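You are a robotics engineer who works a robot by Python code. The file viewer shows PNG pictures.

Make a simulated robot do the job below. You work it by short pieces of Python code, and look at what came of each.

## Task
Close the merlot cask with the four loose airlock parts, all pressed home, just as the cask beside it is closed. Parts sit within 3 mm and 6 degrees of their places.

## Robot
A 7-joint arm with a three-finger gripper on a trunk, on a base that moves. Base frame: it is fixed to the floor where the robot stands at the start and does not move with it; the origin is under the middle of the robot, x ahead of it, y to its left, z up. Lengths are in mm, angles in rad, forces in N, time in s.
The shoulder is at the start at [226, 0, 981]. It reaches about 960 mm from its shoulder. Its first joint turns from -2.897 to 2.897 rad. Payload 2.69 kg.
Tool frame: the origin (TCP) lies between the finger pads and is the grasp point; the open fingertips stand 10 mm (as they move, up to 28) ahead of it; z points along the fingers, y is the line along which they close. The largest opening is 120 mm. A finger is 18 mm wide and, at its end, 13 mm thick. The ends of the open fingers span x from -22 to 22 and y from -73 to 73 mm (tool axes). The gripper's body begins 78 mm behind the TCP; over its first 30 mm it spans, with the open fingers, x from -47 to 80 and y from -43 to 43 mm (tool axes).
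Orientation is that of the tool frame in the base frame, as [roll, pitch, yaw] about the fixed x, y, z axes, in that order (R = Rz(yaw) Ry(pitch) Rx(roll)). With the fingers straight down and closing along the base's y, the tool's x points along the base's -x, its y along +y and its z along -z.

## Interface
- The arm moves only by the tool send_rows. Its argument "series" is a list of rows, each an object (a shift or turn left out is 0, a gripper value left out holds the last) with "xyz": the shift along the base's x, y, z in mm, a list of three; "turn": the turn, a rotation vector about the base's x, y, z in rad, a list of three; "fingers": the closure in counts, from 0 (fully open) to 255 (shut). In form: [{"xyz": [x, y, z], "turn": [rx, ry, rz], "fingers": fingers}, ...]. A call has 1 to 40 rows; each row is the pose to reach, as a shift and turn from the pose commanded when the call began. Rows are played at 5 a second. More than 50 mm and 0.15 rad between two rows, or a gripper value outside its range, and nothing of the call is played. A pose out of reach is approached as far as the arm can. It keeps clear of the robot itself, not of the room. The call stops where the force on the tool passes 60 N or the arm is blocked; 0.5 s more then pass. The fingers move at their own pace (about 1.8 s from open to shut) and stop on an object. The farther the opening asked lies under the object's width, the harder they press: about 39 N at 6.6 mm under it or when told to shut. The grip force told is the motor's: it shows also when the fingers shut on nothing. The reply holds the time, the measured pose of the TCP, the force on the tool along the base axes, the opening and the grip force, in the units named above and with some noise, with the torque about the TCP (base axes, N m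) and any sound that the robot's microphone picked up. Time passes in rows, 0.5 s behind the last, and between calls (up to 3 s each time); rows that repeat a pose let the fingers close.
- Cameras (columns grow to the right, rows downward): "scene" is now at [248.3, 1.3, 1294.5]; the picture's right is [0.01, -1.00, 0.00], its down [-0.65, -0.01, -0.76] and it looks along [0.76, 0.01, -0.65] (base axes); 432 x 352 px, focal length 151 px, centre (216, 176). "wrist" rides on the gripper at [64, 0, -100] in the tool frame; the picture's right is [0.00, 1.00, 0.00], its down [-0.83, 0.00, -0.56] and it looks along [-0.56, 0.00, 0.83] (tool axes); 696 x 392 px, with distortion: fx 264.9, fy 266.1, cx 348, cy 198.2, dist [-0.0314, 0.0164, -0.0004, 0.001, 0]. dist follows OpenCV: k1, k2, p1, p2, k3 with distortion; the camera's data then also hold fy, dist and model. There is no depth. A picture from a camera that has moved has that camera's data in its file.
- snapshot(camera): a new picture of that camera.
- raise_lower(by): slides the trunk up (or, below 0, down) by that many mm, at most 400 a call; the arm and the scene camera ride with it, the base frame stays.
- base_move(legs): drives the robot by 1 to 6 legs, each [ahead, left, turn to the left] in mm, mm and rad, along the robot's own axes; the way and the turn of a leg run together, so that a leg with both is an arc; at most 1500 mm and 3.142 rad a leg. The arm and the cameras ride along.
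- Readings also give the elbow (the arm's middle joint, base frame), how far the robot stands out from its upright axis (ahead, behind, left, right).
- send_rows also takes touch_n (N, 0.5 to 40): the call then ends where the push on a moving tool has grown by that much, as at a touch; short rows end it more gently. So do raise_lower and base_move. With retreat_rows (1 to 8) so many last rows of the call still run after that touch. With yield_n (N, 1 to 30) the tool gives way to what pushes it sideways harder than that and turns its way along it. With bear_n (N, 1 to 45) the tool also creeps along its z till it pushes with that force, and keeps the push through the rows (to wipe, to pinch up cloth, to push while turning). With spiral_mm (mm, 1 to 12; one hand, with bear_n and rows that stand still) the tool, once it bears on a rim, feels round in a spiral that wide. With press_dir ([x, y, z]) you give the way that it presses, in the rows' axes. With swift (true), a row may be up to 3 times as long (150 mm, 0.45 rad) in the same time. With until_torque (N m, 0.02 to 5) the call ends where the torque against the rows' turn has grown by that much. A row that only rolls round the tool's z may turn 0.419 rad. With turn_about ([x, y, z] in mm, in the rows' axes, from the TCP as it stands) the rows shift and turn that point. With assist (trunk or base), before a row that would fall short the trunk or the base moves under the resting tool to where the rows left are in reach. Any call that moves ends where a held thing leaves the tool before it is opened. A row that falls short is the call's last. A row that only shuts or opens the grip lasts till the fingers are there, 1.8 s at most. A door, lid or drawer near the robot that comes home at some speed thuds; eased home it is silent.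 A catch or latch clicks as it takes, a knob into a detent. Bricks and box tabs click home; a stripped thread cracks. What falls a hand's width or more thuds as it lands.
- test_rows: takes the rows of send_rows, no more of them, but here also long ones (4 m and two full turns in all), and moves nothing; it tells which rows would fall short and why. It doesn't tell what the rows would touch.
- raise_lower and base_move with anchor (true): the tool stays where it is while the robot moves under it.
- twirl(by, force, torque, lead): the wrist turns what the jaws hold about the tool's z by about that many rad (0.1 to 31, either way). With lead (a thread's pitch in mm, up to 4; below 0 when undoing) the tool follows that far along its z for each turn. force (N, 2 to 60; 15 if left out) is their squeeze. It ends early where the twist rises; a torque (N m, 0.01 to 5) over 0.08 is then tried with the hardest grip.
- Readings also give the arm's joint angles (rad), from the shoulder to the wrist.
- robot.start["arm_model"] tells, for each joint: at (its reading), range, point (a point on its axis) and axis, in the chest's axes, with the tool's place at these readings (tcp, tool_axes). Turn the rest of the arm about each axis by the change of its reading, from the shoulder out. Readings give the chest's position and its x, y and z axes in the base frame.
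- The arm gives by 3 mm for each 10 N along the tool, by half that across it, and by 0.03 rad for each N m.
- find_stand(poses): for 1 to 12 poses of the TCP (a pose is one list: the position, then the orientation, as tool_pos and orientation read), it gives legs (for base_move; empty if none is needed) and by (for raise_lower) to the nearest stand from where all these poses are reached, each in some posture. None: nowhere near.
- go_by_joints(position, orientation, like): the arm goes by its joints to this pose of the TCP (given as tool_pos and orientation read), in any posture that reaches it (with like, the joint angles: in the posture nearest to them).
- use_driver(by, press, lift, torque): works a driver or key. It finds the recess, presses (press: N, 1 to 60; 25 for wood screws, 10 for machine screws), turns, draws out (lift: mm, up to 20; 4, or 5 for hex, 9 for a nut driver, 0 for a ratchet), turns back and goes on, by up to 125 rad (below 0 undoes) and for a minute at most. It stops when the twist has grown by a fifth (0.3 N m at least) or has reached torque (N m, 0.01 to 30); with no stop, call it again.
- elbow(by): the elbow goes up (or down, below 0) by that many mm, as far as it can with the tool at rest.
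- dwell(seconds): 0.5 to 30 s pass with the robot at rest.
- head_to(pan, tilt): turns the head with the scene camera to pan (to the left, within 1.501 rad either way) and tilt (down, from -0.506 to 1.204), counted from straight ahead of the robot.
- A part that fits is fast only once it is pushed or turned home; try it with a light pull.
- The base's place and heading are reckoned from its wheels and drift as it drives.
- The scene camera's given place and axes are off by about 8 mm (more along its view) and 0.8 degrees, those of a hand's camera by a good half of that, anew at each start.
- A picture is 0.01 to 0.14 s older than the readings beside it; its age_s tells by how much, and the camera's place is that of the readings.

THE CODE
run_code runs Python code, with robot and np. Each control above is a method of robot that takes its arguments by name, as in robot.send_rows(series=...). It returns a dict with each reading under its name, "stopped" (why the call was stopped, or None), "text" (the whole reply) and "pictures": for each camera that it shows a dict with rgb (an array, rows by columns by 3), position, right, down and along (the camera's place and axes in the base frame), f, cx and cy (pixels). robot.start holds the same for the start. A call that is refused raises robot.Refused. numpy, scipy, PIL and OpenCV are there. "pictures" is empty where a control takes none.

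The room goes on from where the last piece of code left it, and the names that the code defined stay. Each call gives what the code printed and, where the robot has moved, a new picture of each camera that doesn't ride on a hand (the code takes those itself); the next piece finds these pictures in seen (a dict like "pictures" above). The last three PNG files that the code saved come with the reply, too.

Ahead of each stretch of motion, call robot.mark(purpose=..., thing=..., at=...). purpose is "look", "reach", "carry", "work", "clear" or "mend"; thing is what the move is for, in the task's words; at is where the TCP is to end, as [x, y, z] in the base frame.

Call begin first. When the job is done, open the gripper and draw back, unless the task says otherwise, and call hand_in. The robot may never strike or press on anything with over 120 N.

Request:
begin()

```text
The code runs in /workdir/runs/start0.
time: 0.0
tool_pos: [568.8, -436.9, 999.4]
orientation: [3.141, 0.001, -3.141]
contact_force: [0.1, -0.4, 0.1]
ft_torque: [0.06, 0.0, -0.01]
grip_width: 120.0
gripper_force: 0.0
joint angles: [1.616, 1.902, -1.293, 1.328, 1.843, -1.908, -0.194]
elbow: [243.8, -339.5, 1106.3]
trunk travel left (down, up): [-558.0, 55.0]
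robot x, y, heading: [3.7, -4.4, -0.004]
stands out: [616.0, 306.0, 306.0, 518.0]
chest position: [126.6, 0.4, 980.9]
chest axes: [[1.0, 0.0, 0.0], [0.0, 1.0, 0.0], [0.0, 0.0, 1.0]]
head pan, tilt: [0.014, 0.714]
at 0 s; pictures: scene
```

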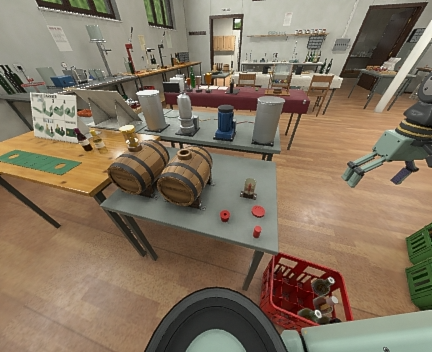

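```python
import numpy as np, cv2, json
from PIL import Image
print(robot.start.keys())
for k,v in robot.start.items():
    if k!='pictures': print(k, v)
p=robot.start['pictures']['scene']
print({k:v for k,v in p.items() if k!='rgb'})
im=Image.fromarray(p['rgb'])
im.resize((1296,1056),Image.LANCZOS).save('s0.png')
im.crop((95,110,295,260)).resize((1400,1050),Image.LANCZOS).save('s0c.png')
w=robot.snapshot(camera='wrist')
print(w.keys())
pw=w['pictures']['wrist']
print({k:v for k,v in pw.items() if k!='rgb'})
Image.fromarray(pw['rgb']).save('w0.png')
```

```text
dict_keys(['stopped', 'text', 'time', 'tool_pos', 'orientation', 'contact_force', 'ft_torque', 'grip_width', 'gripper_force', 'joint angles', 'elbow', 'trunk travel left (down, up)', 'robot x, y, heading', 'stands out', 'chest position', 'chest axes', 'head pan, tilt', 'pictures', 'arm_model'])
stopped None
text time: 0.0
tool_pos: [568.8, -436.9, 999.4]
orientation: [3.141, 0.001, -3.141]
contact_force: [0.1, -0.4, 0.1]
ft_torque: [0.06, 0.0, -0.01]
grip_width: 120.0
gripper_force: 0.0
joint angles: [1.616, 1.902, -1.293, 1.328, 1.843, -1.908, -0.194]
elbow: [243.8, -339.5, 1106.3]
trunk travel left (down, up): [-558.0, 55.0]
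robot x, y, heading: [3.7, -4.4, -0.004]
stands out: [616.0, 306.0, 306.0, 518.0]
chest position: [126.6, 0.4, 980.9]
chest axes: [[1.0, 0.0, 0.0], [0.0, 1.0, 0.0], [0.0, 0.0, 1.0]]
head pan, tilt: [0.014, 0.714]
time 0.0
tool_pos [568.8, -436.9, 999.4]
orientation [3.141, 0.001, -3.141]
contact_force [0.1, -0.4, 0.1]
ft_torque [0.06, 0.0, -0.01]
grip_width 120.0
gripper_force 0.0
joint angles [1.616, 1.902, -1.293, 1.328, 1.843, -1.908, -0.194]
elbow [243.8, -339.5, 1106.3]
trunk travel left (down, up) [-558.0, 55.0]
robot x, y, heading [3.7, -4.4, -0.004]
stands out [616.0, 306.0, 306.0, 518.0]
chest position [126.6, 0.4, 980.9]
chest axes [[1.0, 0.0, 0.0], [0.0, 1.0, 0.0], [0.0, 0.0, 1.0]]
head pan, tilt [0.014, 0.714]
arm_model {'at': [1.61548, 1.90154, -1.29259, 1.32872, 1.84237, -1.90712, -0.19356], 'range': [[-2.86234, 2.86234], [-1.15192, 2.16421], [-2.56563, 2.56563], [0.03491, 2.56563], [-2.86234, 2.86234], [-2.00713, 2.00713], [-3.00197, 3.00197]], 'point': [[100.0, 0.0, 100.0], [100.0, 0.0, 0.0], [95.4, -102.0, 35.1], [118.8, -338.5, 126.1], [215.9, -392.2, 173.0], [442.7, -436.6, 253.8], [442.7, -436.6, 183.8]], 'axis': [[0.0, 0.0, -1.0], [-0.999, 0.0447, 0.0], [-0.0423, -0.9448, 0.3248], [-0.2604, 0.3243, 0.9094], [0.9263, -0.1816, 0.33], [-0.1924, -0.9813, -0.0001], [0.0001, 0.0001, -1.0]], 'slides': [False, False, False, False, False, False, False], 'tcp': [442.7, -436.6, 18.4], 'tool_axes': [[-1.0, -0.0001, -0.0001], [-0.0001, 1.0, 0.0001], [0.0001, 0.0001, -1.0]]}
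{'position': array([ 248.3,    1.3, 1294.5]), 'right': array([ 0.014 , -0.9999,  0.    ]), 'down': array([-0.6548, -0.0092, -0.7557]), 'along': array([ 0.7556,  0.0106, -0.6549]), 'f': 150.8, 'cx': 216.0, 'cy': 176.0, 'age_s': 0.118}
dict_keys(['stopped', 'text', 'taken', 'pictures'])
{'position': array([ 503.4, -436.5, 1099.2]), 'right': array([-6.1e-03,  1.0e+00, -1.0e-04]), 'down': array([0.8316, 0.0051, 0.5555]), 'along': array([ 0.5555,  0.0032, -0.8316]), 'f': 264.9, 'cx': 348.0, 'cy': 198.2, 'fy': 266.1, 'dist': array([-0.0314,  0.0164, -0.0004,  0.001 ,  0.    ]), 'model': 'radial', 'age_s': 0.112}
at 0 s; pictures: s0.png, s0c.png, w0.png
```

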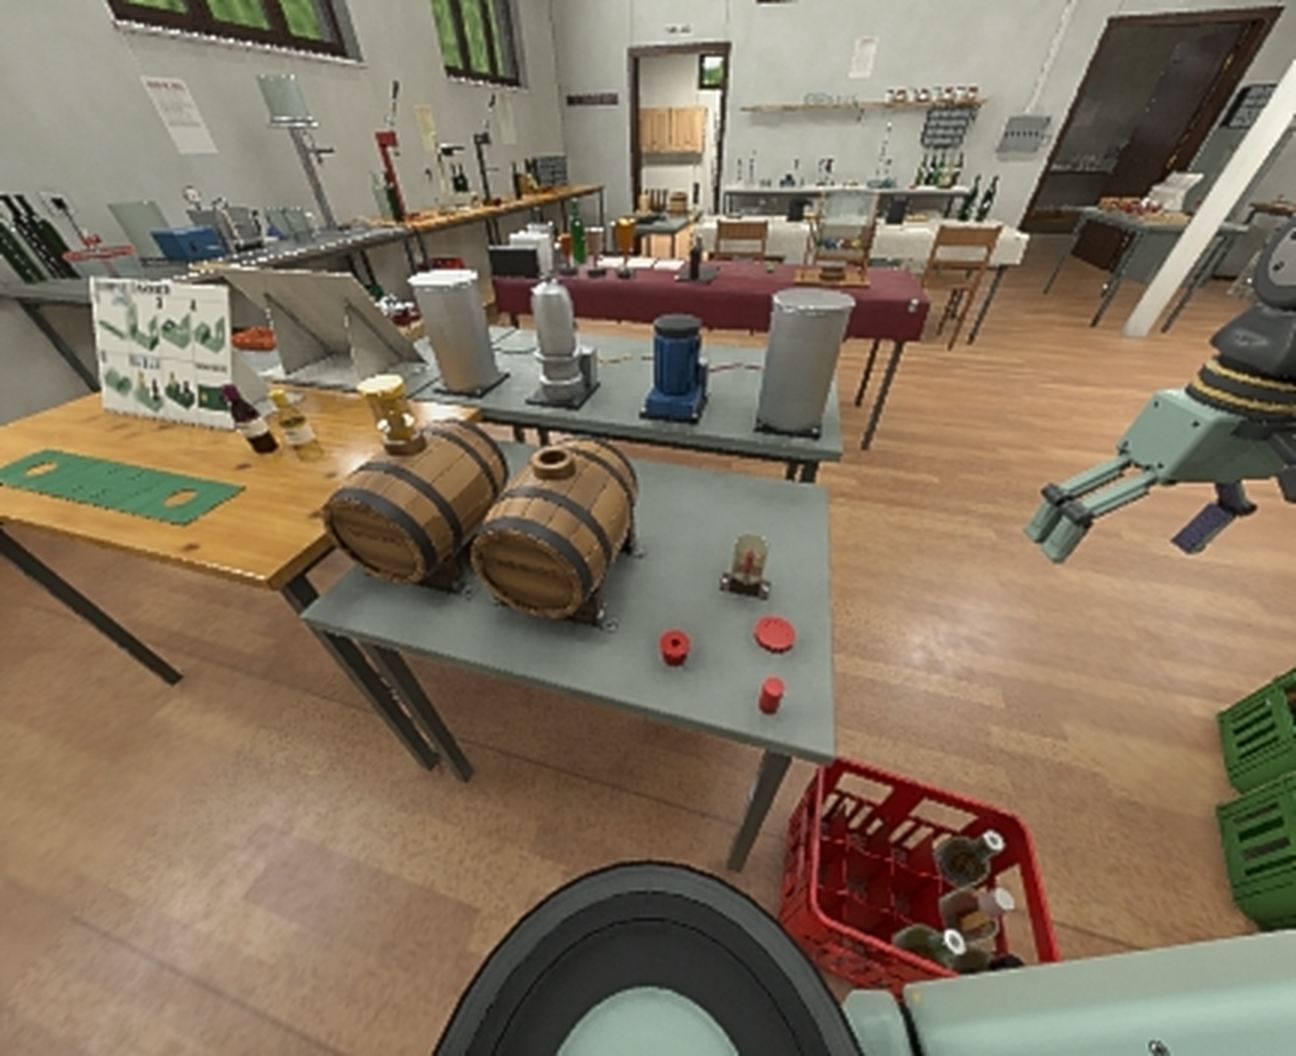

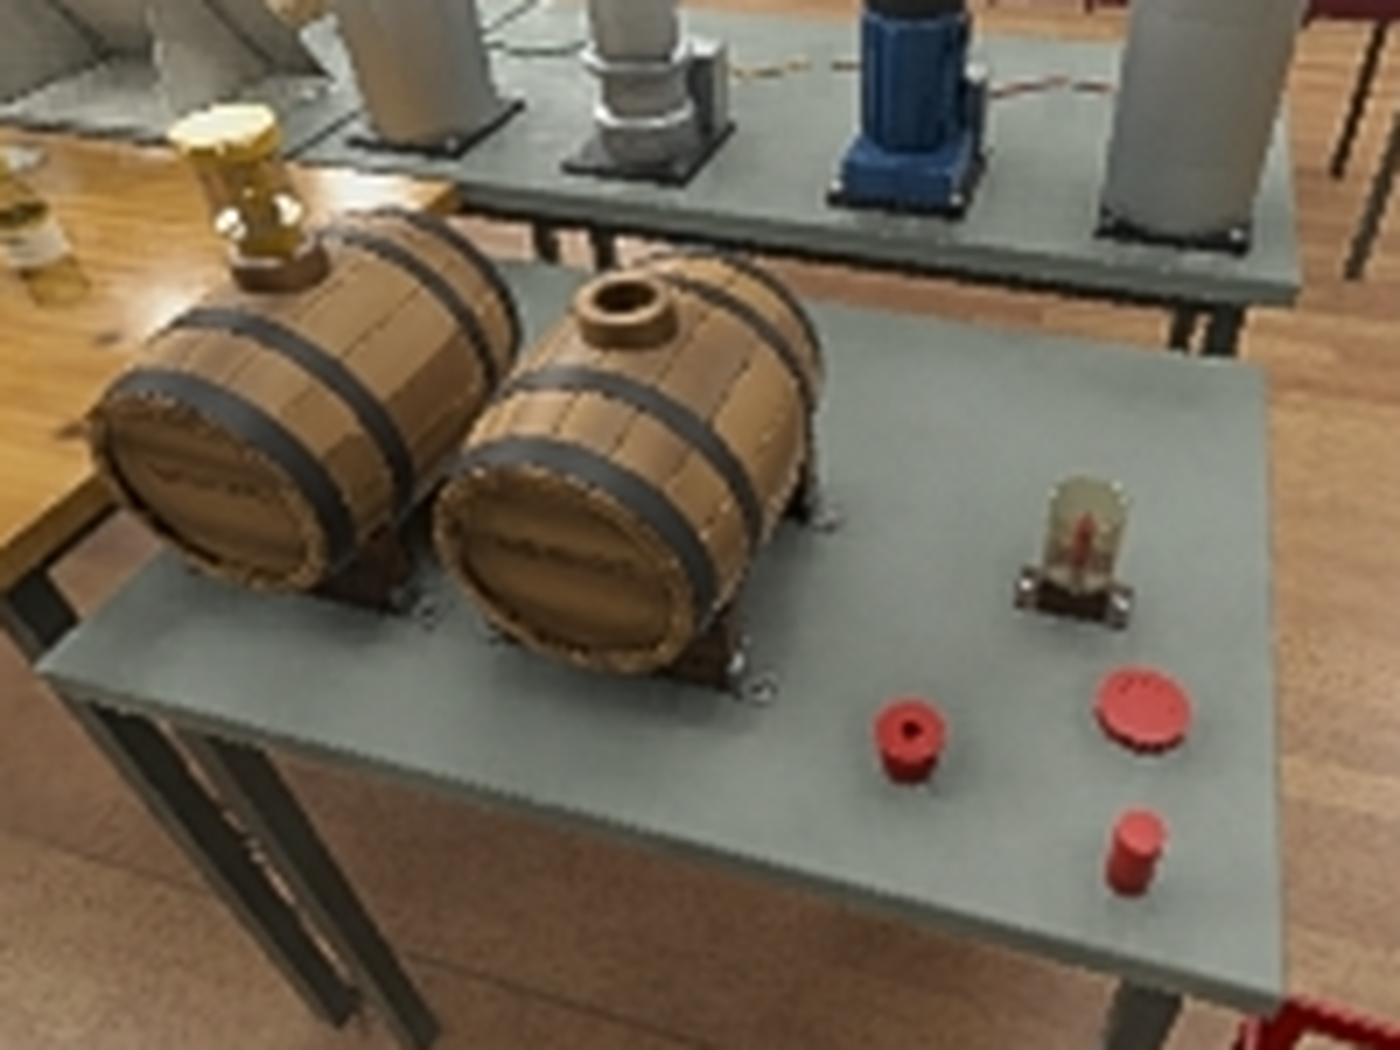

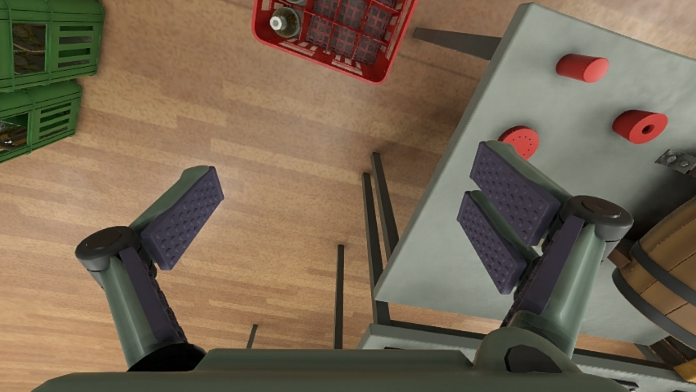

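```python
from scipy.spatial.transform import Rotation as Rot
def ray(p,u,v):
    if 'dist' in p:
        K=np.array([[p['f'],0,p['cx']],[0,p['fy'],p['cy']],[0,0,1.]])
        x,y=cv2.undistortPoints(np.array([[[u,v]]],float),K,np.array(p['dist']))[0,0]
    else:
        x=(u-p['cx'])/p['f']; y=(v-p['cy'])/p['f']
    d=np.array(p['along'])+x*np.array(p['right'])+y*np.array(p['down'])
    return np.array(p['position'],float), d/np.linalg.norm(d)
def proj(p,X):
    X=np.atleast_2d(X).astype(float)-p['position']
    c=np.stack([X@p['right'],X@p['down'],X@p['along']],1)
    if 'dist' in p:
        K=np.array([[p['f'],0,p['cx']],[0,p['fy'],p['cy']],[0,0,1.]])
        return cv2.projectPoints(c,np.zeros(3),np.zeros(3),K,np.array(p['dist']))[0][:,0]
    return np.stack([p['cx']+p['f']*c[:,0]/c[:,2],p['cy']+p['f']*c[:,1]/c[:,2]],1)
def tri(*rs):
    A=np.zeros((3,3));b=np.zeros(3)
    for o,d in rs:
        M=np.eye(3)-np.outer(d,d);A+=M;b+=M@o
    X=np.linalg.solve(A,b)
    return X,[round(float(np.linalg.norm((np.eye(3)-np.outer(d,d))@(X-o))),1) for o,d in rs]
def onz(p,u,v,z):
    o,d=ray(p,u,v); return o+d*(z-o[2])/d[2]
def crop(p,box,s,name,grid=True):
    rgb=p['rgb'] if isinstance(p,dict) else p
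    x0,y0,x1,y1=box
    a=np.array(Image.fromarray(rgb).crop(box).resize(((x1-x0)*s,(y1-y0)*s),Image.BICUBIC)).copy()
    if grid:
        st=10 if (x1-x0)<200 else 20
        for x in range((x0//st+1)*st,x1,st):
            X=int((x-x0+0.5)*s); cv2.line(a,(X,0),(X,8),(255,255,0),1); cv2.putText(a,str(x),(X-12,20),0,0.4,(255,255,0),1)
        for y in range((y0//st+1)*st,y1,st):
            Y=int((y-y0+0.5)*s); cv2.line(a,(0,Y),(8,Y),(255,255,0),1); cv2.putText(a,str(y),(10,Y+4),0,0.4,(255,255,0),1)
    Image.fromarray(a).save(name)
np.set_printoptions(precision=3,suppress=True)
S0=p;W0=pw
def sc(x,y): return (95+x/7-0.5,110+y/7-0.5)
for n,a,b in [('bung top',sc(911,728),(648,128)),('float top',sc(1139,830),(597,69)),('lid',sc(1143,705),(520,141)),('corner near',sc(1283,985),(533,3)),('corner far',sc(1263,368),(373,299))]:
    print(n,tri(ray(S0,*a),ray(W0,*b)))
crop(W0,(470,0,696,200),6,'w0c.png')
```

```text
bung top (array([622.722, -30.969, 755.379]), [4.4, 4.4])
float top (array([ 548.851, -151.449,  771.216]), [3.8, 3.8])
lid (array([ 652.46 , -181.064,  735.94 ]), [7.4, 7.4])
corner near (array([ 487.033, -223.179,  727.108]), [4.0, 4.0])
corner far (array([1056.94 , -373.475,  711.923]), [5.4, 5.4])
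at 0 s; pictures: w0c.png
```

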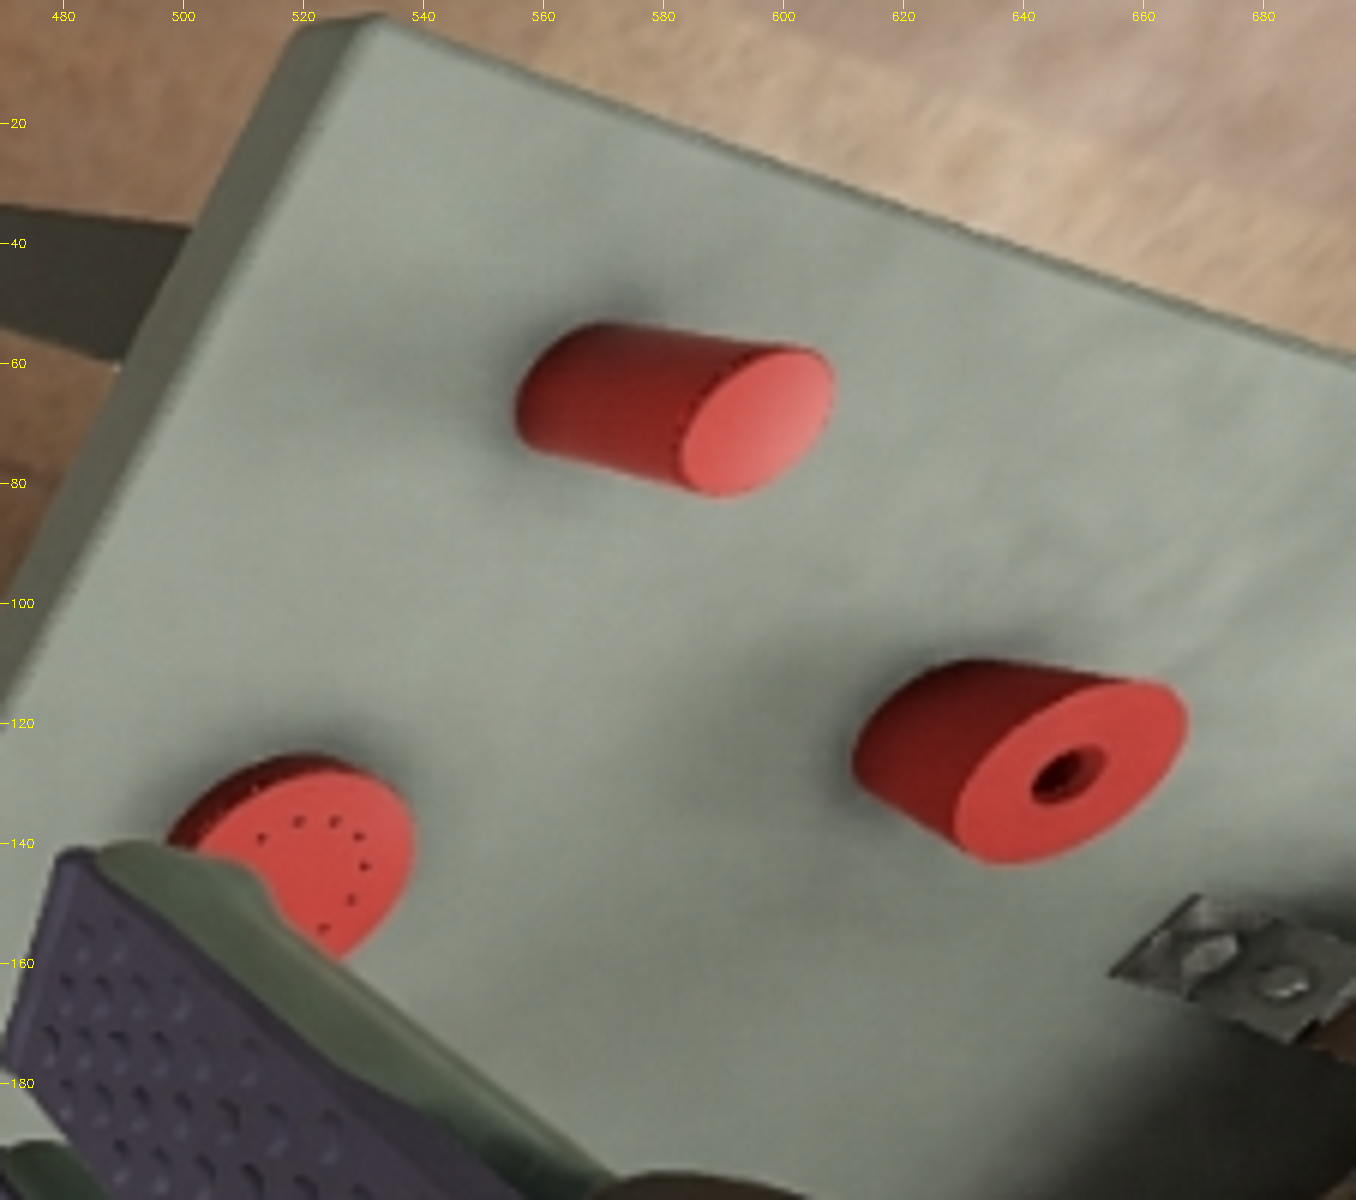

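```python
def snap(cam,n=1):
    ps=[robot.snapshot(camera=cam)['pictures'][cam] for _ in range(n)]
    q=dict(ps[-1]); q['rgb']=np.mean([x['rgb'].astype(float) for x in ps],0).round().astype(np.uint8)
    for k in ('position','right','down','along'):
        q[k]=np.mean([np.array(x[k],float) for x in ps],0)
    return q
S0=snap('scene',6)
crop(S0,(105,115,215,215),12,'a.png')
crop(S0,(210,165,280,245),14,'b.png')
for z in (900,930,950,970): print(z,onz(S0,*sc(627,297),z), onz(S0,*sc(280,255),z))
for n,a in [('stand',sc(1073,600)),('foot1',sc(758,690)),('foot2',sc(825,520)),('cornerL',sc(38,668)),('cornerR',sc(1283,985)),('footL',sc(425,615))]:
    print(n,onz(S0,*a,722))
```

```text
900 [881.216 166.533 900.   ] [935.743 433.847 900.   ]
930 [833.085 153.968 930.   ] [883.466 400.954 930.   ]
950 [800.998 145.591 950.   ] [848.614 379.025 950.   ]
970 [768.911 137.214 970.   ] [813.763 357.096 970.   ]
stand [ 762.826 -152.14   722.   ]
foot1 [680.061  68.869 722.   ]
foot2 [843.52   29.582 722.   ]
cornerL [691.496 558.479 722.   ]
cornerR [ 493.113 -223.732  722.   ]
footL [742.125 311.13  722.   ]
at 0 s; pictures: a.png, b.png
```

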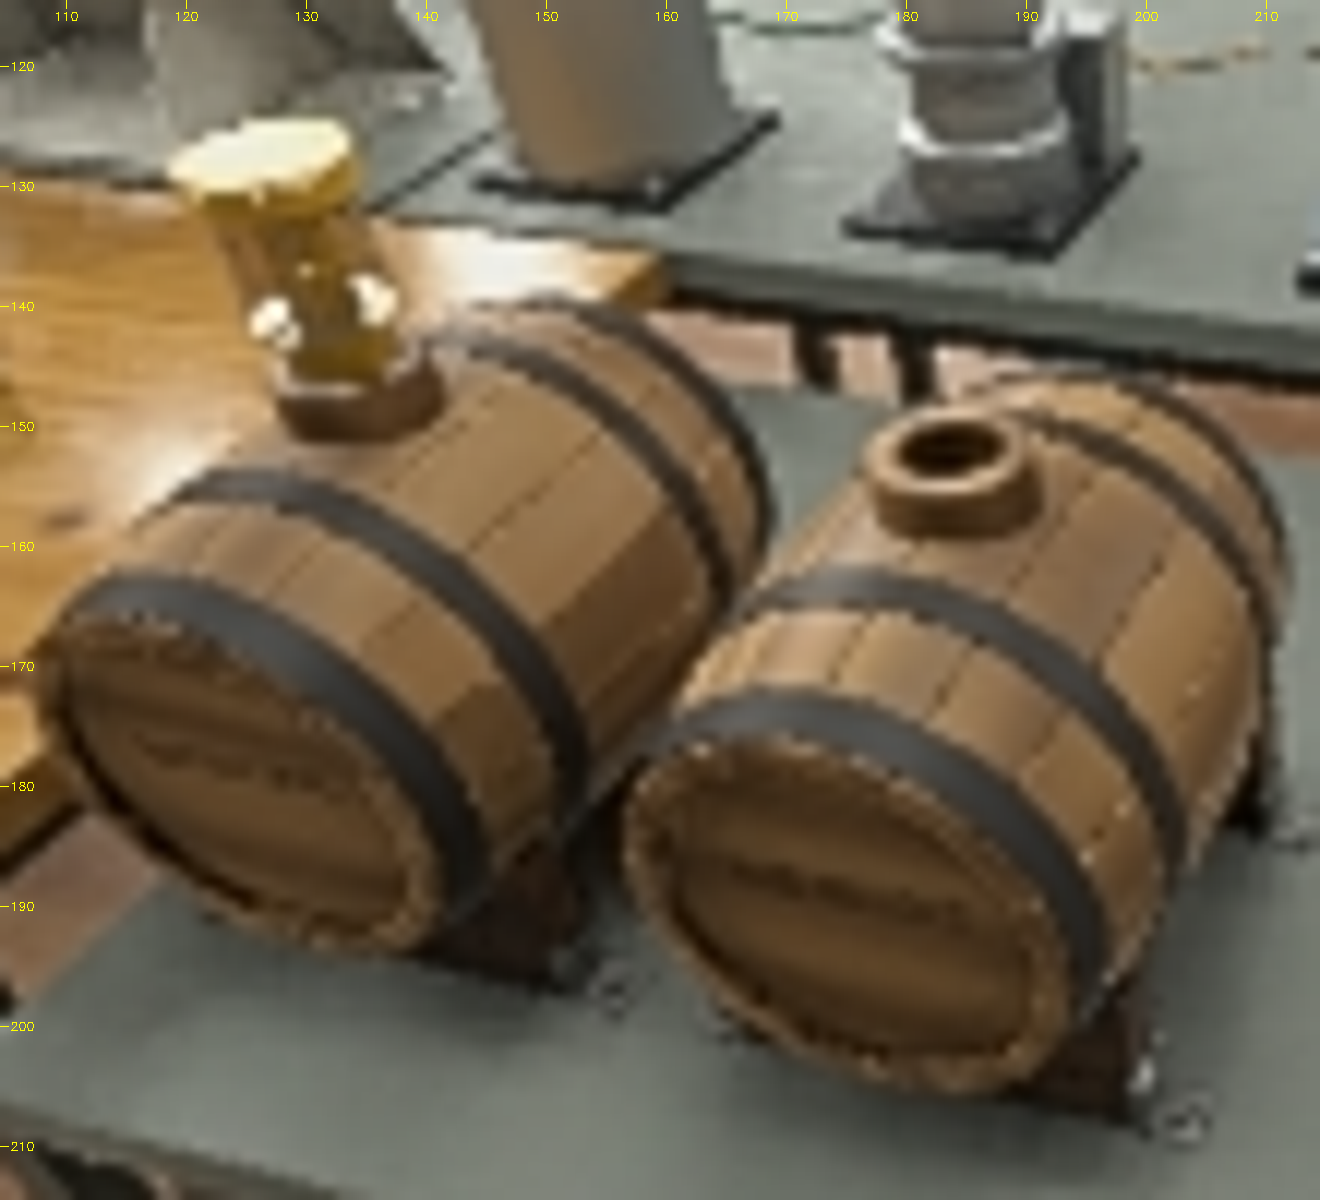

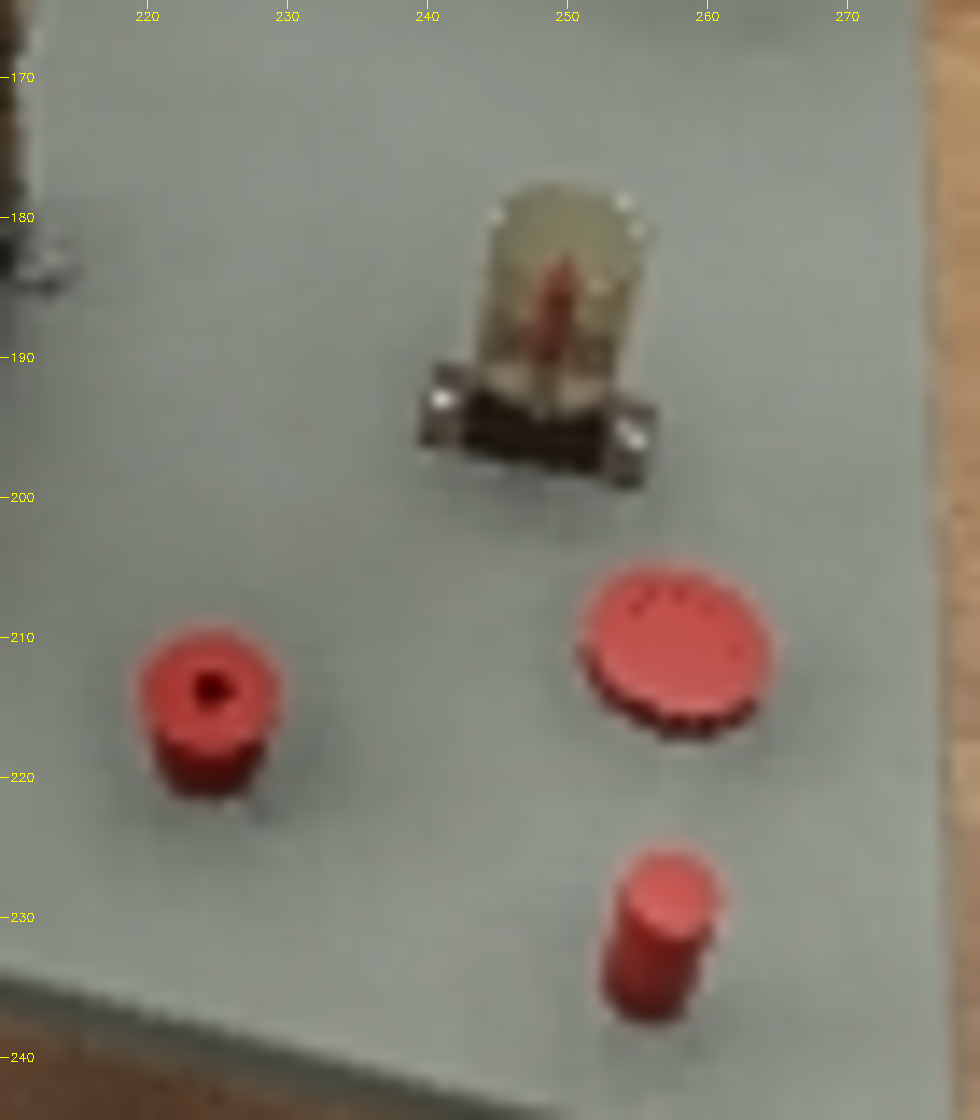

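```python
last=robot.start
def Rof(r): return Rot.from_euler('xyz',r['orientation'])
def Rdown(yaw=0.0): return Rot.from_euler('z',yaw)*Rot.from_matrix(np.diag([-1.,1,-1]))
cmdP=np.array([569.2,-436.6,999.3]); cmdR=Rdown(0); cmdF=0
def show(r):
    print({k:r.get(k) for k in ('stopped','time','tool_pos','orientation','contact_force','ft_torque','grip_width','gripper_force','joint angles','elbow','chest position')})
    ex=[l for l in r['text'].split('\n') if not any(l.startswith(k) for k in ('time','tool_pos','orientation','contact_force','ft_torque','grip_width','gripper_force','joint angles','elbow','chest','trunk travel','robot x','stands out','head pan'))]
    if ex: print(ex)
def mkrows(pts,R=None,fingers=None,step=35,minrows=2,ease=True,fspan=(0,1)):
    from scipy.interpolate import make_interp_spline
    P=np.vstack([cmdP]+[np.array(q,float) for q in pts])
    if len(P)>2:
        # round the corners (Chaikin)
        for _ in range(3):
            Q=[P[0]]
            for i in range(len(P)-1):
                a,b=P[i],P[i+1]
                if i>0: Q.append(.75*a+.25*b)
                if i<len(P)-2: Q.append(.25*a+.75*b)
            Q.append(P[-1]); P=np.array(Q)
    s=np.r_[0,np.cumsum(np.linalg.norm(np.diff(P,axis=0),axis=1))]
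    rv=np.zeros(3) if R is None else (R*cmdR.inv()).as_rotvec()
    n=int(max(minrows,np.ceil(s[-1]/step*(1.25 if ease else 1)),np.ceil(np.linalg.norm(rv)/0.10)))
    t=np.arange(1,n+1)/n
    if ease: t=0.5*t+0.5*(3*t**2-2*t**3)
    rows=[]
    for ti in t:
        q=np.array([np.interp(ti*s[-1],s,P[:,k]) for k in range(3)]) if s[-1]>0 else P[0]
        row={'xyz':[float(x) for x in q-cmdP],'turn':[float(x) for x in rv*ti]}
        if fingers is not None: row['fingers']=int(fingers)
        rows.append(row)
    return rows
LOG=[]
def move(pts,R=None,fingers=None,step=35,minrows=2,ease=True,**kw):
    global cmdP,cmdR,last,cmdF
    if np.ndim(pts)==1: pts=[pts]
    rows=mkrows(pts,R,fingers,step,minrows,ease)
    r=robot.send_rows(series=rows,**kw); last=r
    if r['stopped'] is None and 'bear_n' not in kw and 'yield_n' not in kw:
        cmdP=np.array(pts[-1],float)
        if R is not None: cmdR=R
    else:
        cmdP=np.array(r['tool_pos'],float)
        if R is not None and r['stopped'] is None: cmdR=R
    if fingers is not None: cmdF=fingers
    show(r); LOG.append(r)
    return r
for tgt in ([623,-31,760],[785,141,990],[785,141,1100],[763,-152,800],[549,-151,770]):
    print(tgt, robot.test_rows(series=[{'xyz':[float(x) for x in np.array(tgt)-cmdP]}])['text'])
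```

```text
[623, -31, 760] every row is in reach
[785, 141, 990] every row is in reach
[785, 141, 1100] every row is in reach
[763, -152, 800] every row is in reach
[549, -151, 770] every row is in reach
at 0 s; pictures: scene
```

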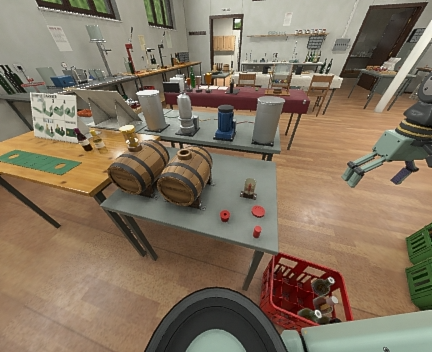

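```python
robot.mark(purpose='reach',thing='bung',at=[623,-31,765])
r=move([600,-170,930],fingers=90,step=45)
W1=snap('wrist',3); r1=r
Image.fromarray(W1['rgb']).resize((1392,784),Image.BICUBIC).save('w1.png')
```

```text
{'stopped': None, 'time': 2.0, 'tool_pos': [599.4, -170.1, 931.1], 'orientation': [-3.138, 0.0, -3.141], 'contact_force': [0.1, -0.5, -0.5], 'ft_torque': [0.01, 0.02, 0.0], 'grip_width': 77.8, 'gripper_force': 0.0, 'joint angles': [1.501, 1.902, -1.267, 1.995, 1.997, -1.696, 0.572], 'elbow': [282.3, -335.6, 1109.6], 'chest position': [126.0, 0.5, 980.9]}
["joints allow a turn about the tool's z of: [0.349, -3.665]"]
at 2 s; pictures: scene, w1.png
```

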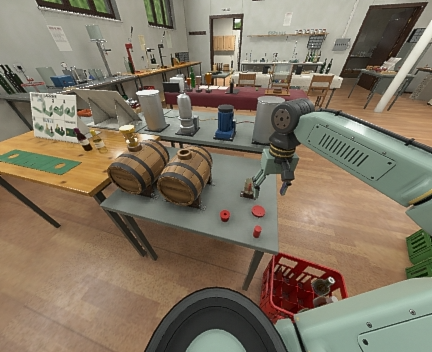

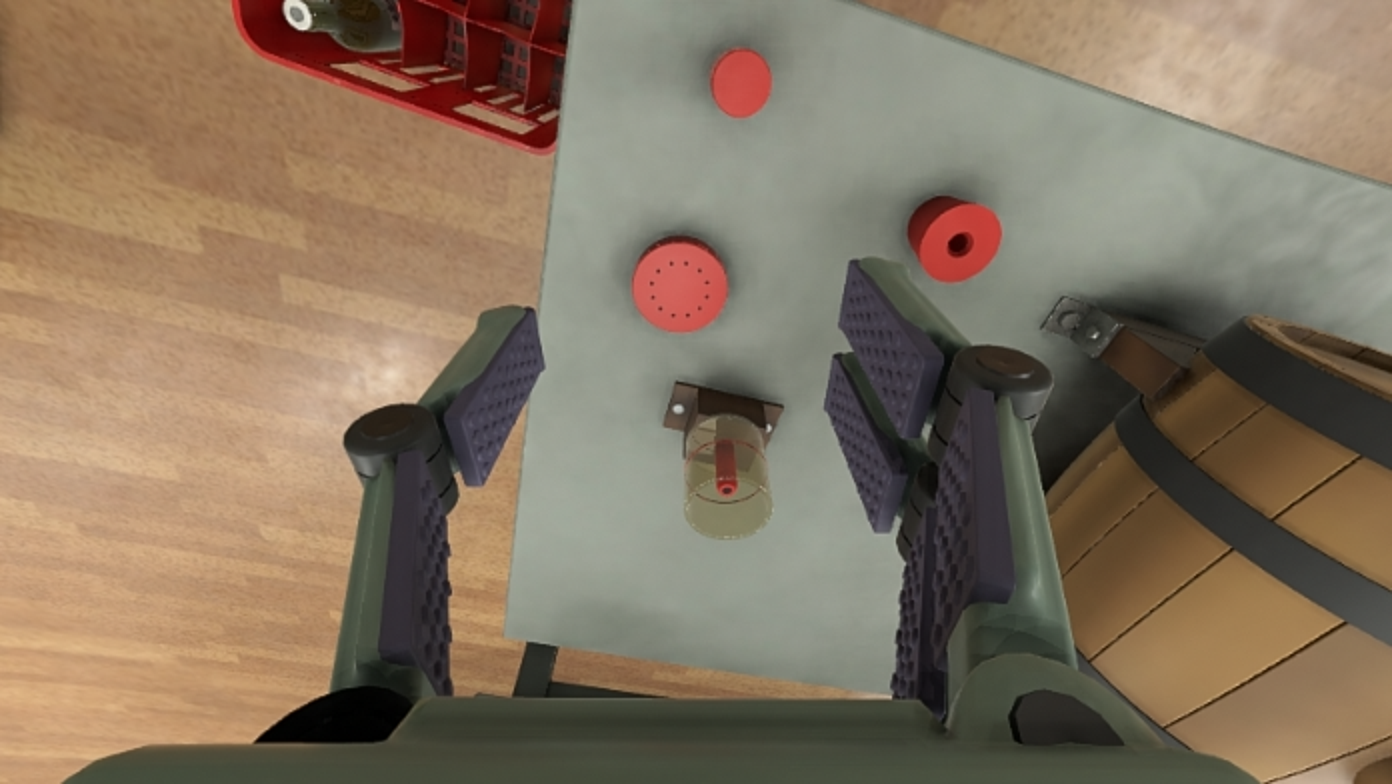

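```python
print(tri(ray(W0,647.7,128.5),ray(W1,479.5,121)))
r=move([[615,-80,890],[622,-33,830]],fingers=110,step=40)
W2=snap('wrist',3); r2=r
Image.fromarray(W2['rgb']).resize((1392,784),Image.BICUBIC).save('w2.png')
crop(W1,(310,105,410,280),7,'a.png')
```

```text
(array([620.786, -30.835, 752.114]), [0.6, 0.6])
{'stopped': None, 'time': 3.7, 'tool_pos': [622.3, -34.2, 832.1], 'orientation': [-3.138, -0.001, 3.14], 'contact_force': [-0.4, 0.3, 0.1], 'ft_torque': [-0.01, 0.03, -0.01], 'grip_width': 67.6, 'gripper_force': 0.0, 'joint angles': [1.19, 1.876, -1.494, 2.143, 1.868, -1.471, 0.951], 'elbow': [386.8, -303.3, 1092.8], 'chest position': [125.9, 0.1, 981.3]}
["joints allow a turn about the tool's z of: [1.92, -4.014]"]
at 4 s; pictures: scene, w2.png, a.png
```

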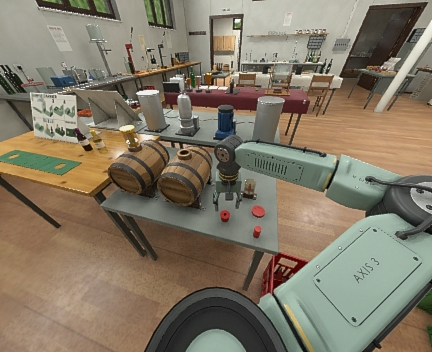

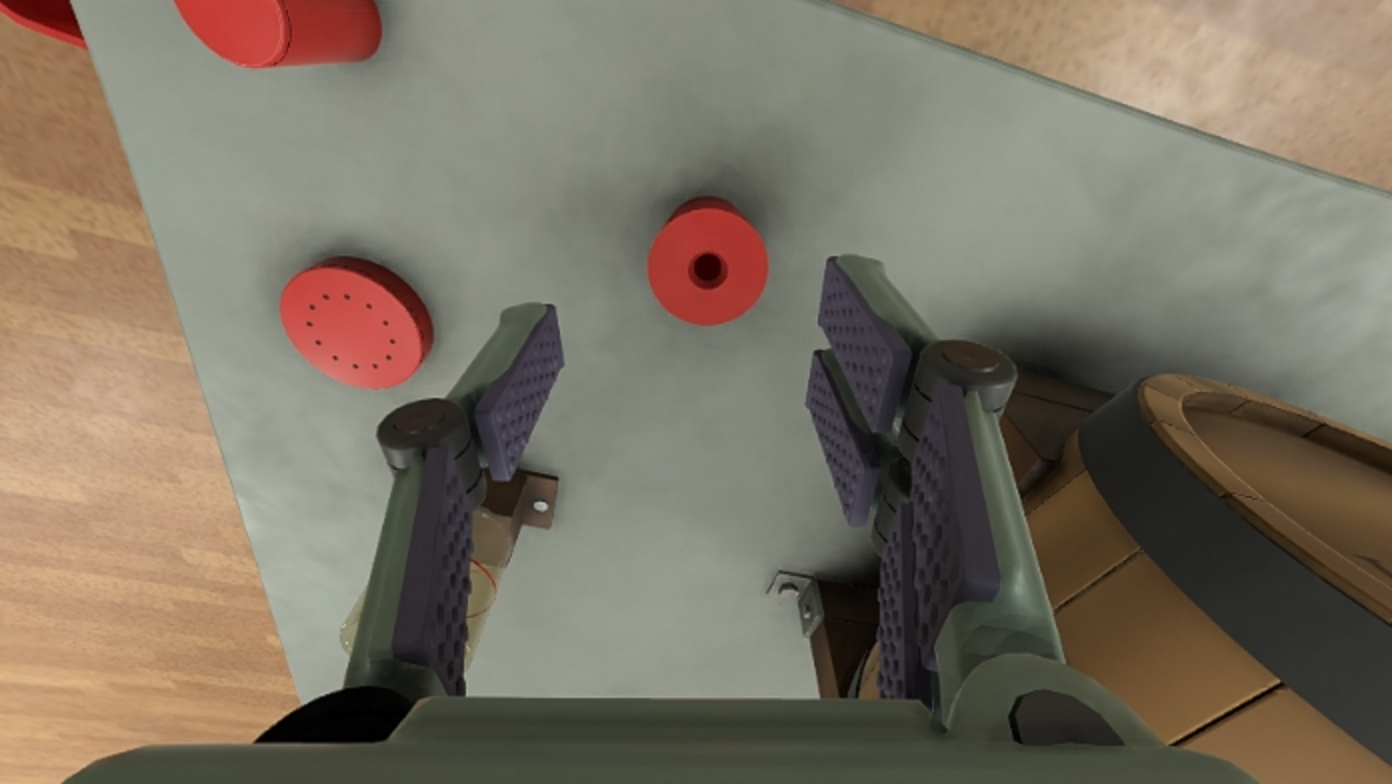

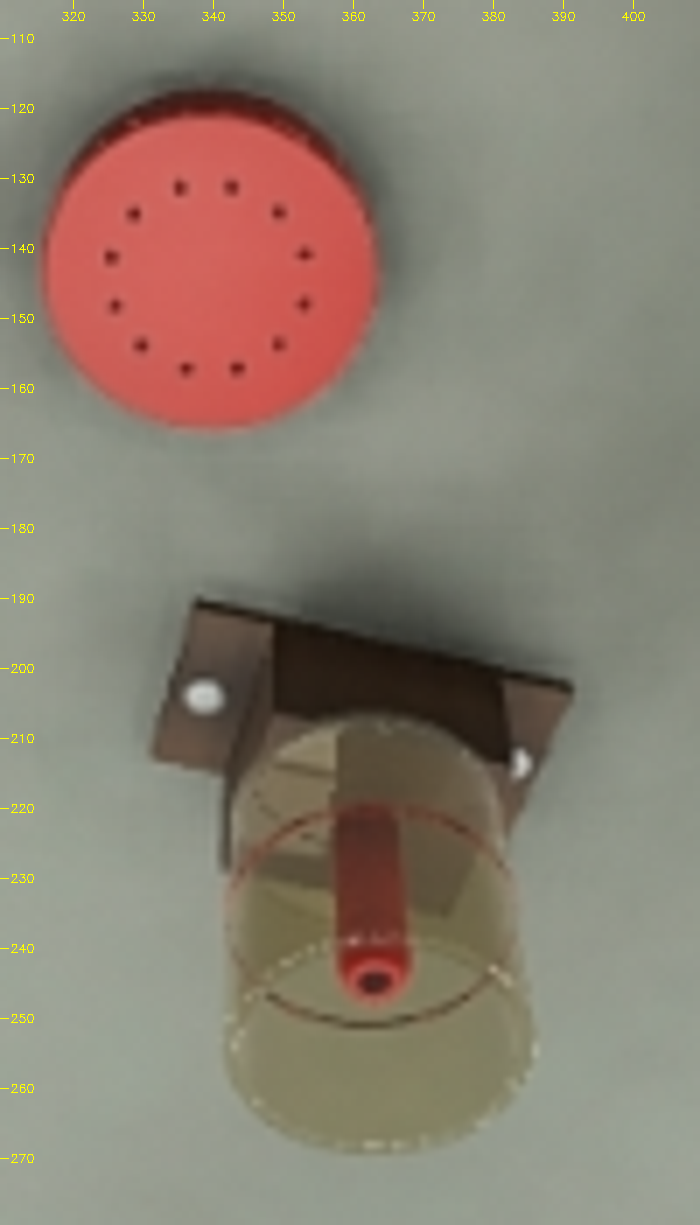

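```python
W2=snap('wrist',4)
print({k:v for k,v in W2.items() if k!='rgb'})
print({k:v for k,v in W1.items() if k!='rgb'})
crop(W2,(225,140,295,250),10,'a.png')
crop(W2,(390,115,470,275),8,'b.png')
crop(W2,(310,90,400,170),12,'c.png')
```

```text
{'position': array([557.6, -34.2, 930.3]), 'right': array([-0.003,  1.   , -0.005]), 'down': array([0.831, 0.005, 0.556]), 'along': array([ 0.556, -0.002, -0.831]), 'f': 264.9, 'cx': 348.0, 'cy': 198.2, 'fy': 266.1, 'dist': array([-0.031,  0.016, -0.   ,  0.001,  0.   ]), 'model': 'radial', 'age_s': 0.118}
{'position': array([ 534.5, -170.5, 1031. ]), 'right': array([-0.004,  1.   , -0.003]), 'down': array([0.832, 0.005, 0.555]), 'along': array([ 0.555,  0.   , -0.832]), 'f': 264.9, 'cx': 348.0, 'cy': 198.2, 'fy': 266.1, 'dist': array([-0.031,  0.016, -0.   ,  0.001,  0.   ]), 'model': 'radial', 'age_s': 0.103}
at 4 s; pictures: a.png, b.png, c.png
```

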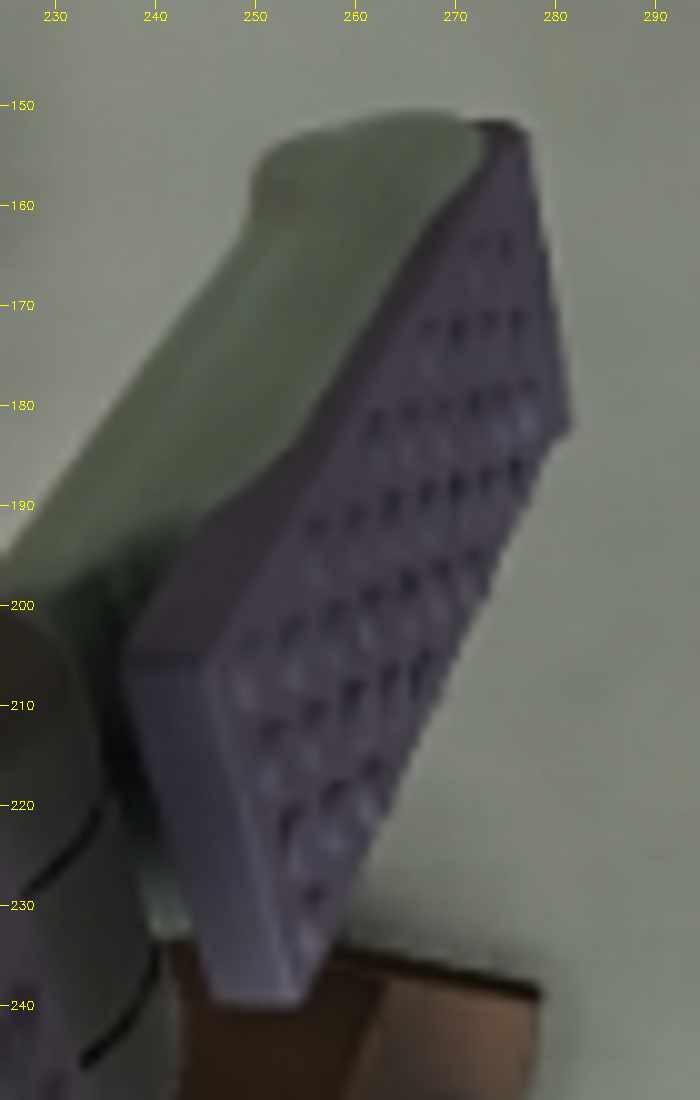

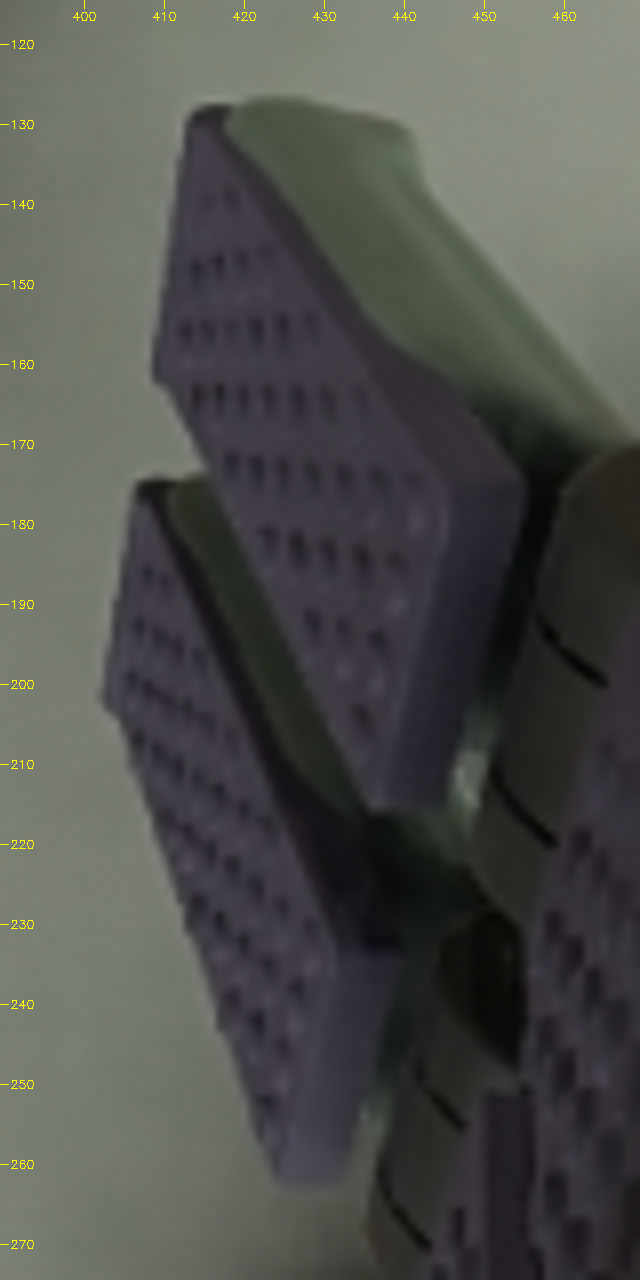

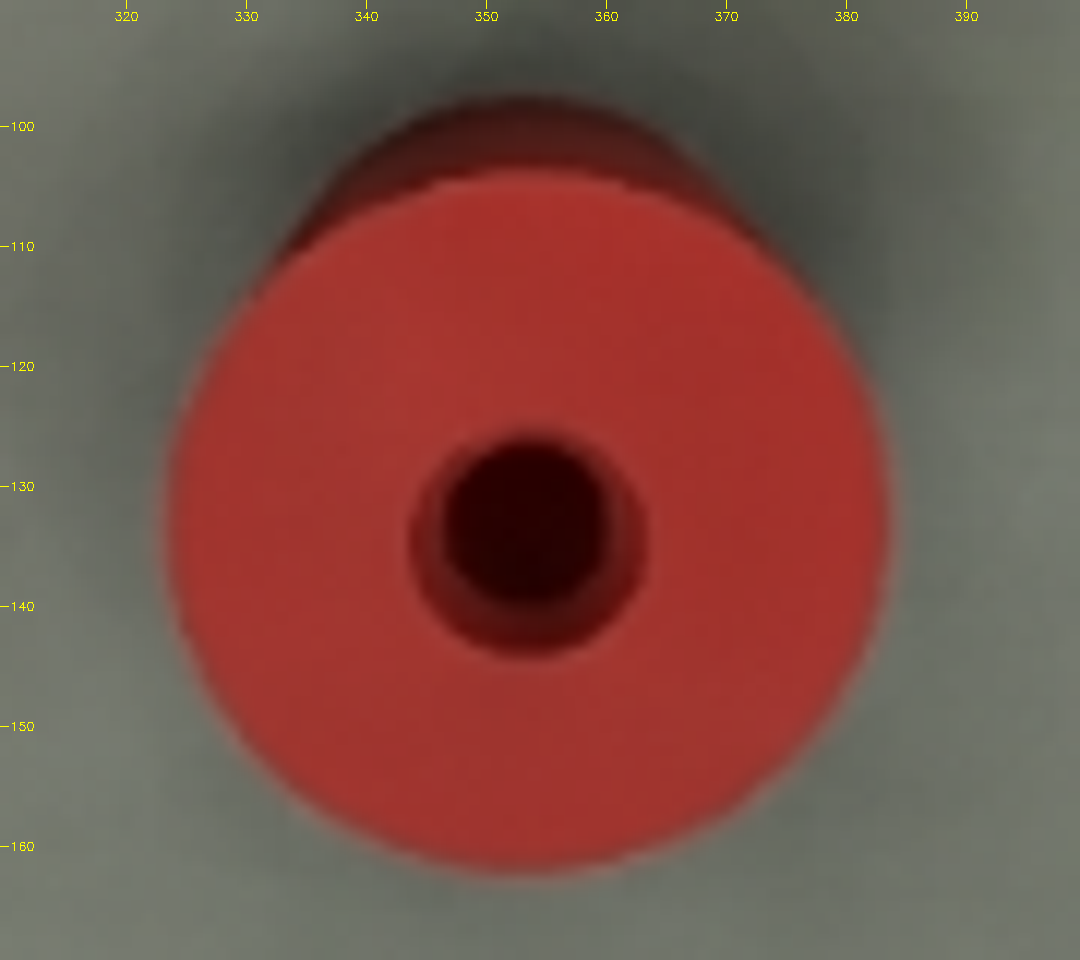

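```python
for i in range(3):
    q=robot.snapshot(camera='wrist'); print(q['text'], q['taken']); q=q['pictures']['wrist']; print(q['position'],q['right']*1000,q['down']*1000)
def rel(p,r):
    R=Rof(r).as_matrix()
    return R.T@(p['position']-np.array(r['tool_pos'])), R.T@p['right'],R.T@p['down'],R.T@p['along']
print(rel(W0,robot.start)); print(rel(W1,r1)); print(rel(W2,r2))
# camera in the tool frame, nominal
a=np.arctan2(0.5555,0.8316)
CT=dict(W2); CT.update(position=np.array([64.,0,-100]),right=np.array([0,1.,0]),down=np.array([-np.cos(a),0,-np.sin(a)]),along=np.array([-np.sin(a),0,np.cos(a)]))
def ony(p,u,v,y):
    o,d=ray(p,u,v); return o+d*(y-o[1])/d[1]
w=67.6/2
for n,uv,y in [('L tip +x',(277.2,152.3),-w),('L tip -x',(281.6,182.3),-w),('L base +x',(245.5,206),-w),('L base -x',(254.5,240),-w),
  ('R1 tip +',(413,128.5),w),('R1 tip -',(408.5,161.5),w),('R1 base +',(446,175),w),('R1 base -',(436,215.7),w),
  ('R2 tip +',(406.7,175),w),('R2 tip -',(402.2,202.5),w),('R2 base +',(432,233),w),('R2 base -',(424,262.5),w)]:
    print(n,ony(CT,*uv,y))
```

```text
taken 
[557.6 -34.2 930.3] [  -3.  1000.    -4.6] [830.9   5.1 556.3]
taken 
[557.6 -34.2 930.3] [  -3.  1000.    -4.6] [830.9   5.1 556.3]
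taken 
[557.6 -34.2 930.3] [  -3.  1000.    -4.6] [830.9   5.1 556.3]
(array([ 65.3  ,   0.498, -99.865]), array([0.006, 1.   , 0.001]), array([-0.832,  0.005, -0.555]), array([-0.555,  0.002,  0.832]))
(array([ 64.9  ,  -0.72 , -99.898]), array([ 0.004,  1.   , -0.001]), array([-0.832,  0.003, -0.555]), array([-0.555,  0.003,  0.832]))
(array([ 64.798,  -0.456, -98.134]), array([0.005, 1.   , 0.001]), array([-0.83 ,  0.004, -0.557]), array([-0.557,  0.002,  0.83 ]))
L tip +x [ 12.15  -33.8    16.869]
L tip -x [ -4.    -33.8    16.293]
L base +x [ 13.618 -33.8   -29.194]
L base -x [ -1.4   -33.8   -29.174]
R1 tip + [17.695 33.8   34.298]
R1 tip - [-1.125 33.8   34.245]
R1 base + [ 20.026  33.8   -19.833]
R1 base - [  2.052  33.8   -19.321]
R2 tip + [-9.586 33.8   34.102]
R2 tip - [-29.919  33.8    35.788]
R2 base + [ -6.654  33.8   -19.343]
R2 base - [-24.916  33.8   -18.178]
at 4 s; pictures: none, as the robot has not moved
```

```python
from scipy.optimize import least_squares
from scipy import ndimage as ndi
def darkspots(p,box,thr=12,ch=0):
    x0,y0,x1,y1=box
    g=p['rgb'][y0:y1,x0:x1,ch].astype(float)
    d=ndi.median_filter(g,7)-g
    lab,n=ndi.label(d>thr); out=[]
    for i in range(1,n+1):
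        m=ndi.binary_dilation(lab==i)
        if (lab==i).sum()<25:
            wv=np.clip(d,0,None)*m; cy,cx=ndi.center_of_mass(wv); out.append((cx+x0,cy+y0,wv.sum()))
    return np.array(out)
print(darkspots(W1,(321,127,358,162)))
print(darkspots(W2,(150,144,201,188)))
print(darkspots(W0,(508,132,534,158)))
crop(W1,(445,90,515,150),12,'a.png')
crop(W1,(510,135,570,190),14,'b.png')
crop(W0,(600,100,696,180),10,'c.png')
```

```text
[[321.677 127.69  471.   ]
 [356.377 127.544 379.   ]
 [335.289 131.321 308.   ]
 [342.579 131.252 318.   ]
 [328.662 135.12  317.   ]
 [349.368 134.842 304.   ]
 [325.456 141.251 307.   ]
 [353.091 140.785 275.   ]
 [325.996 148.281 263.   ]
 [352.996 147.981 265.   ]
 [329.733 153.884 303.   ]
 [349.417 153.689 235.   ]
 [321.197 156.712  66.   ]
 [343.432 157.163 301.   ]
 [336.154 157.294 272.   ]
 [321.722 157.75   36.   ]
 [356.607 159.887 168.   ]
 [321.885 160.522 113.   ]
 [325.44  160.88   75.   ]
 [353.567 160.85   60.   ]]
[[193.19  144.465 284.   ]
 [162.503 148.011 622.   ]
 [172.993 147.962 601.   ]
 [199.591 150.074 215.   ]
 [184.054 152.677 523.   ]
 [155.75  153.126 549.   ]
 [154.279 161.545 563.   ]
 [192.293 161.02  508.   ]
 [195.83  170.24  487.   ]
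 [158.722 170.857 568.   ]
 [150.122 176.     49.   ]
 [167.177 178.569 492.   ]
 [193.839 178.313 533.   ]
 [150.159 177.955  44.   ]
 [177.311 182.798 514.   ]
 [187.127 182.71  441.   ]
 [161.583 186.791 139.   ]]
[[509.746 132.77  582.   ]
 [519.204 136.484 186.   ]
 [525.285 136.486 179.   ]
 [529.325 138.944 160.   ]
 [513.106 139.298 161.   ]
 [510.382 144.469 228.   ]
 [530.288 143.895 153.   ]
 [513.093 146.944  54.   ]
 [528.075 149.5   146.   ]
 [533.    151.968  31.   ]
 [523.487 154.226 115.   ]
 [532.267 156.259 135.   ]
 [520.794 156.688 160.   ]
 [528.174 157.     23.   ]]
at 4 s; pictures: a.png, b.png, c.png
```

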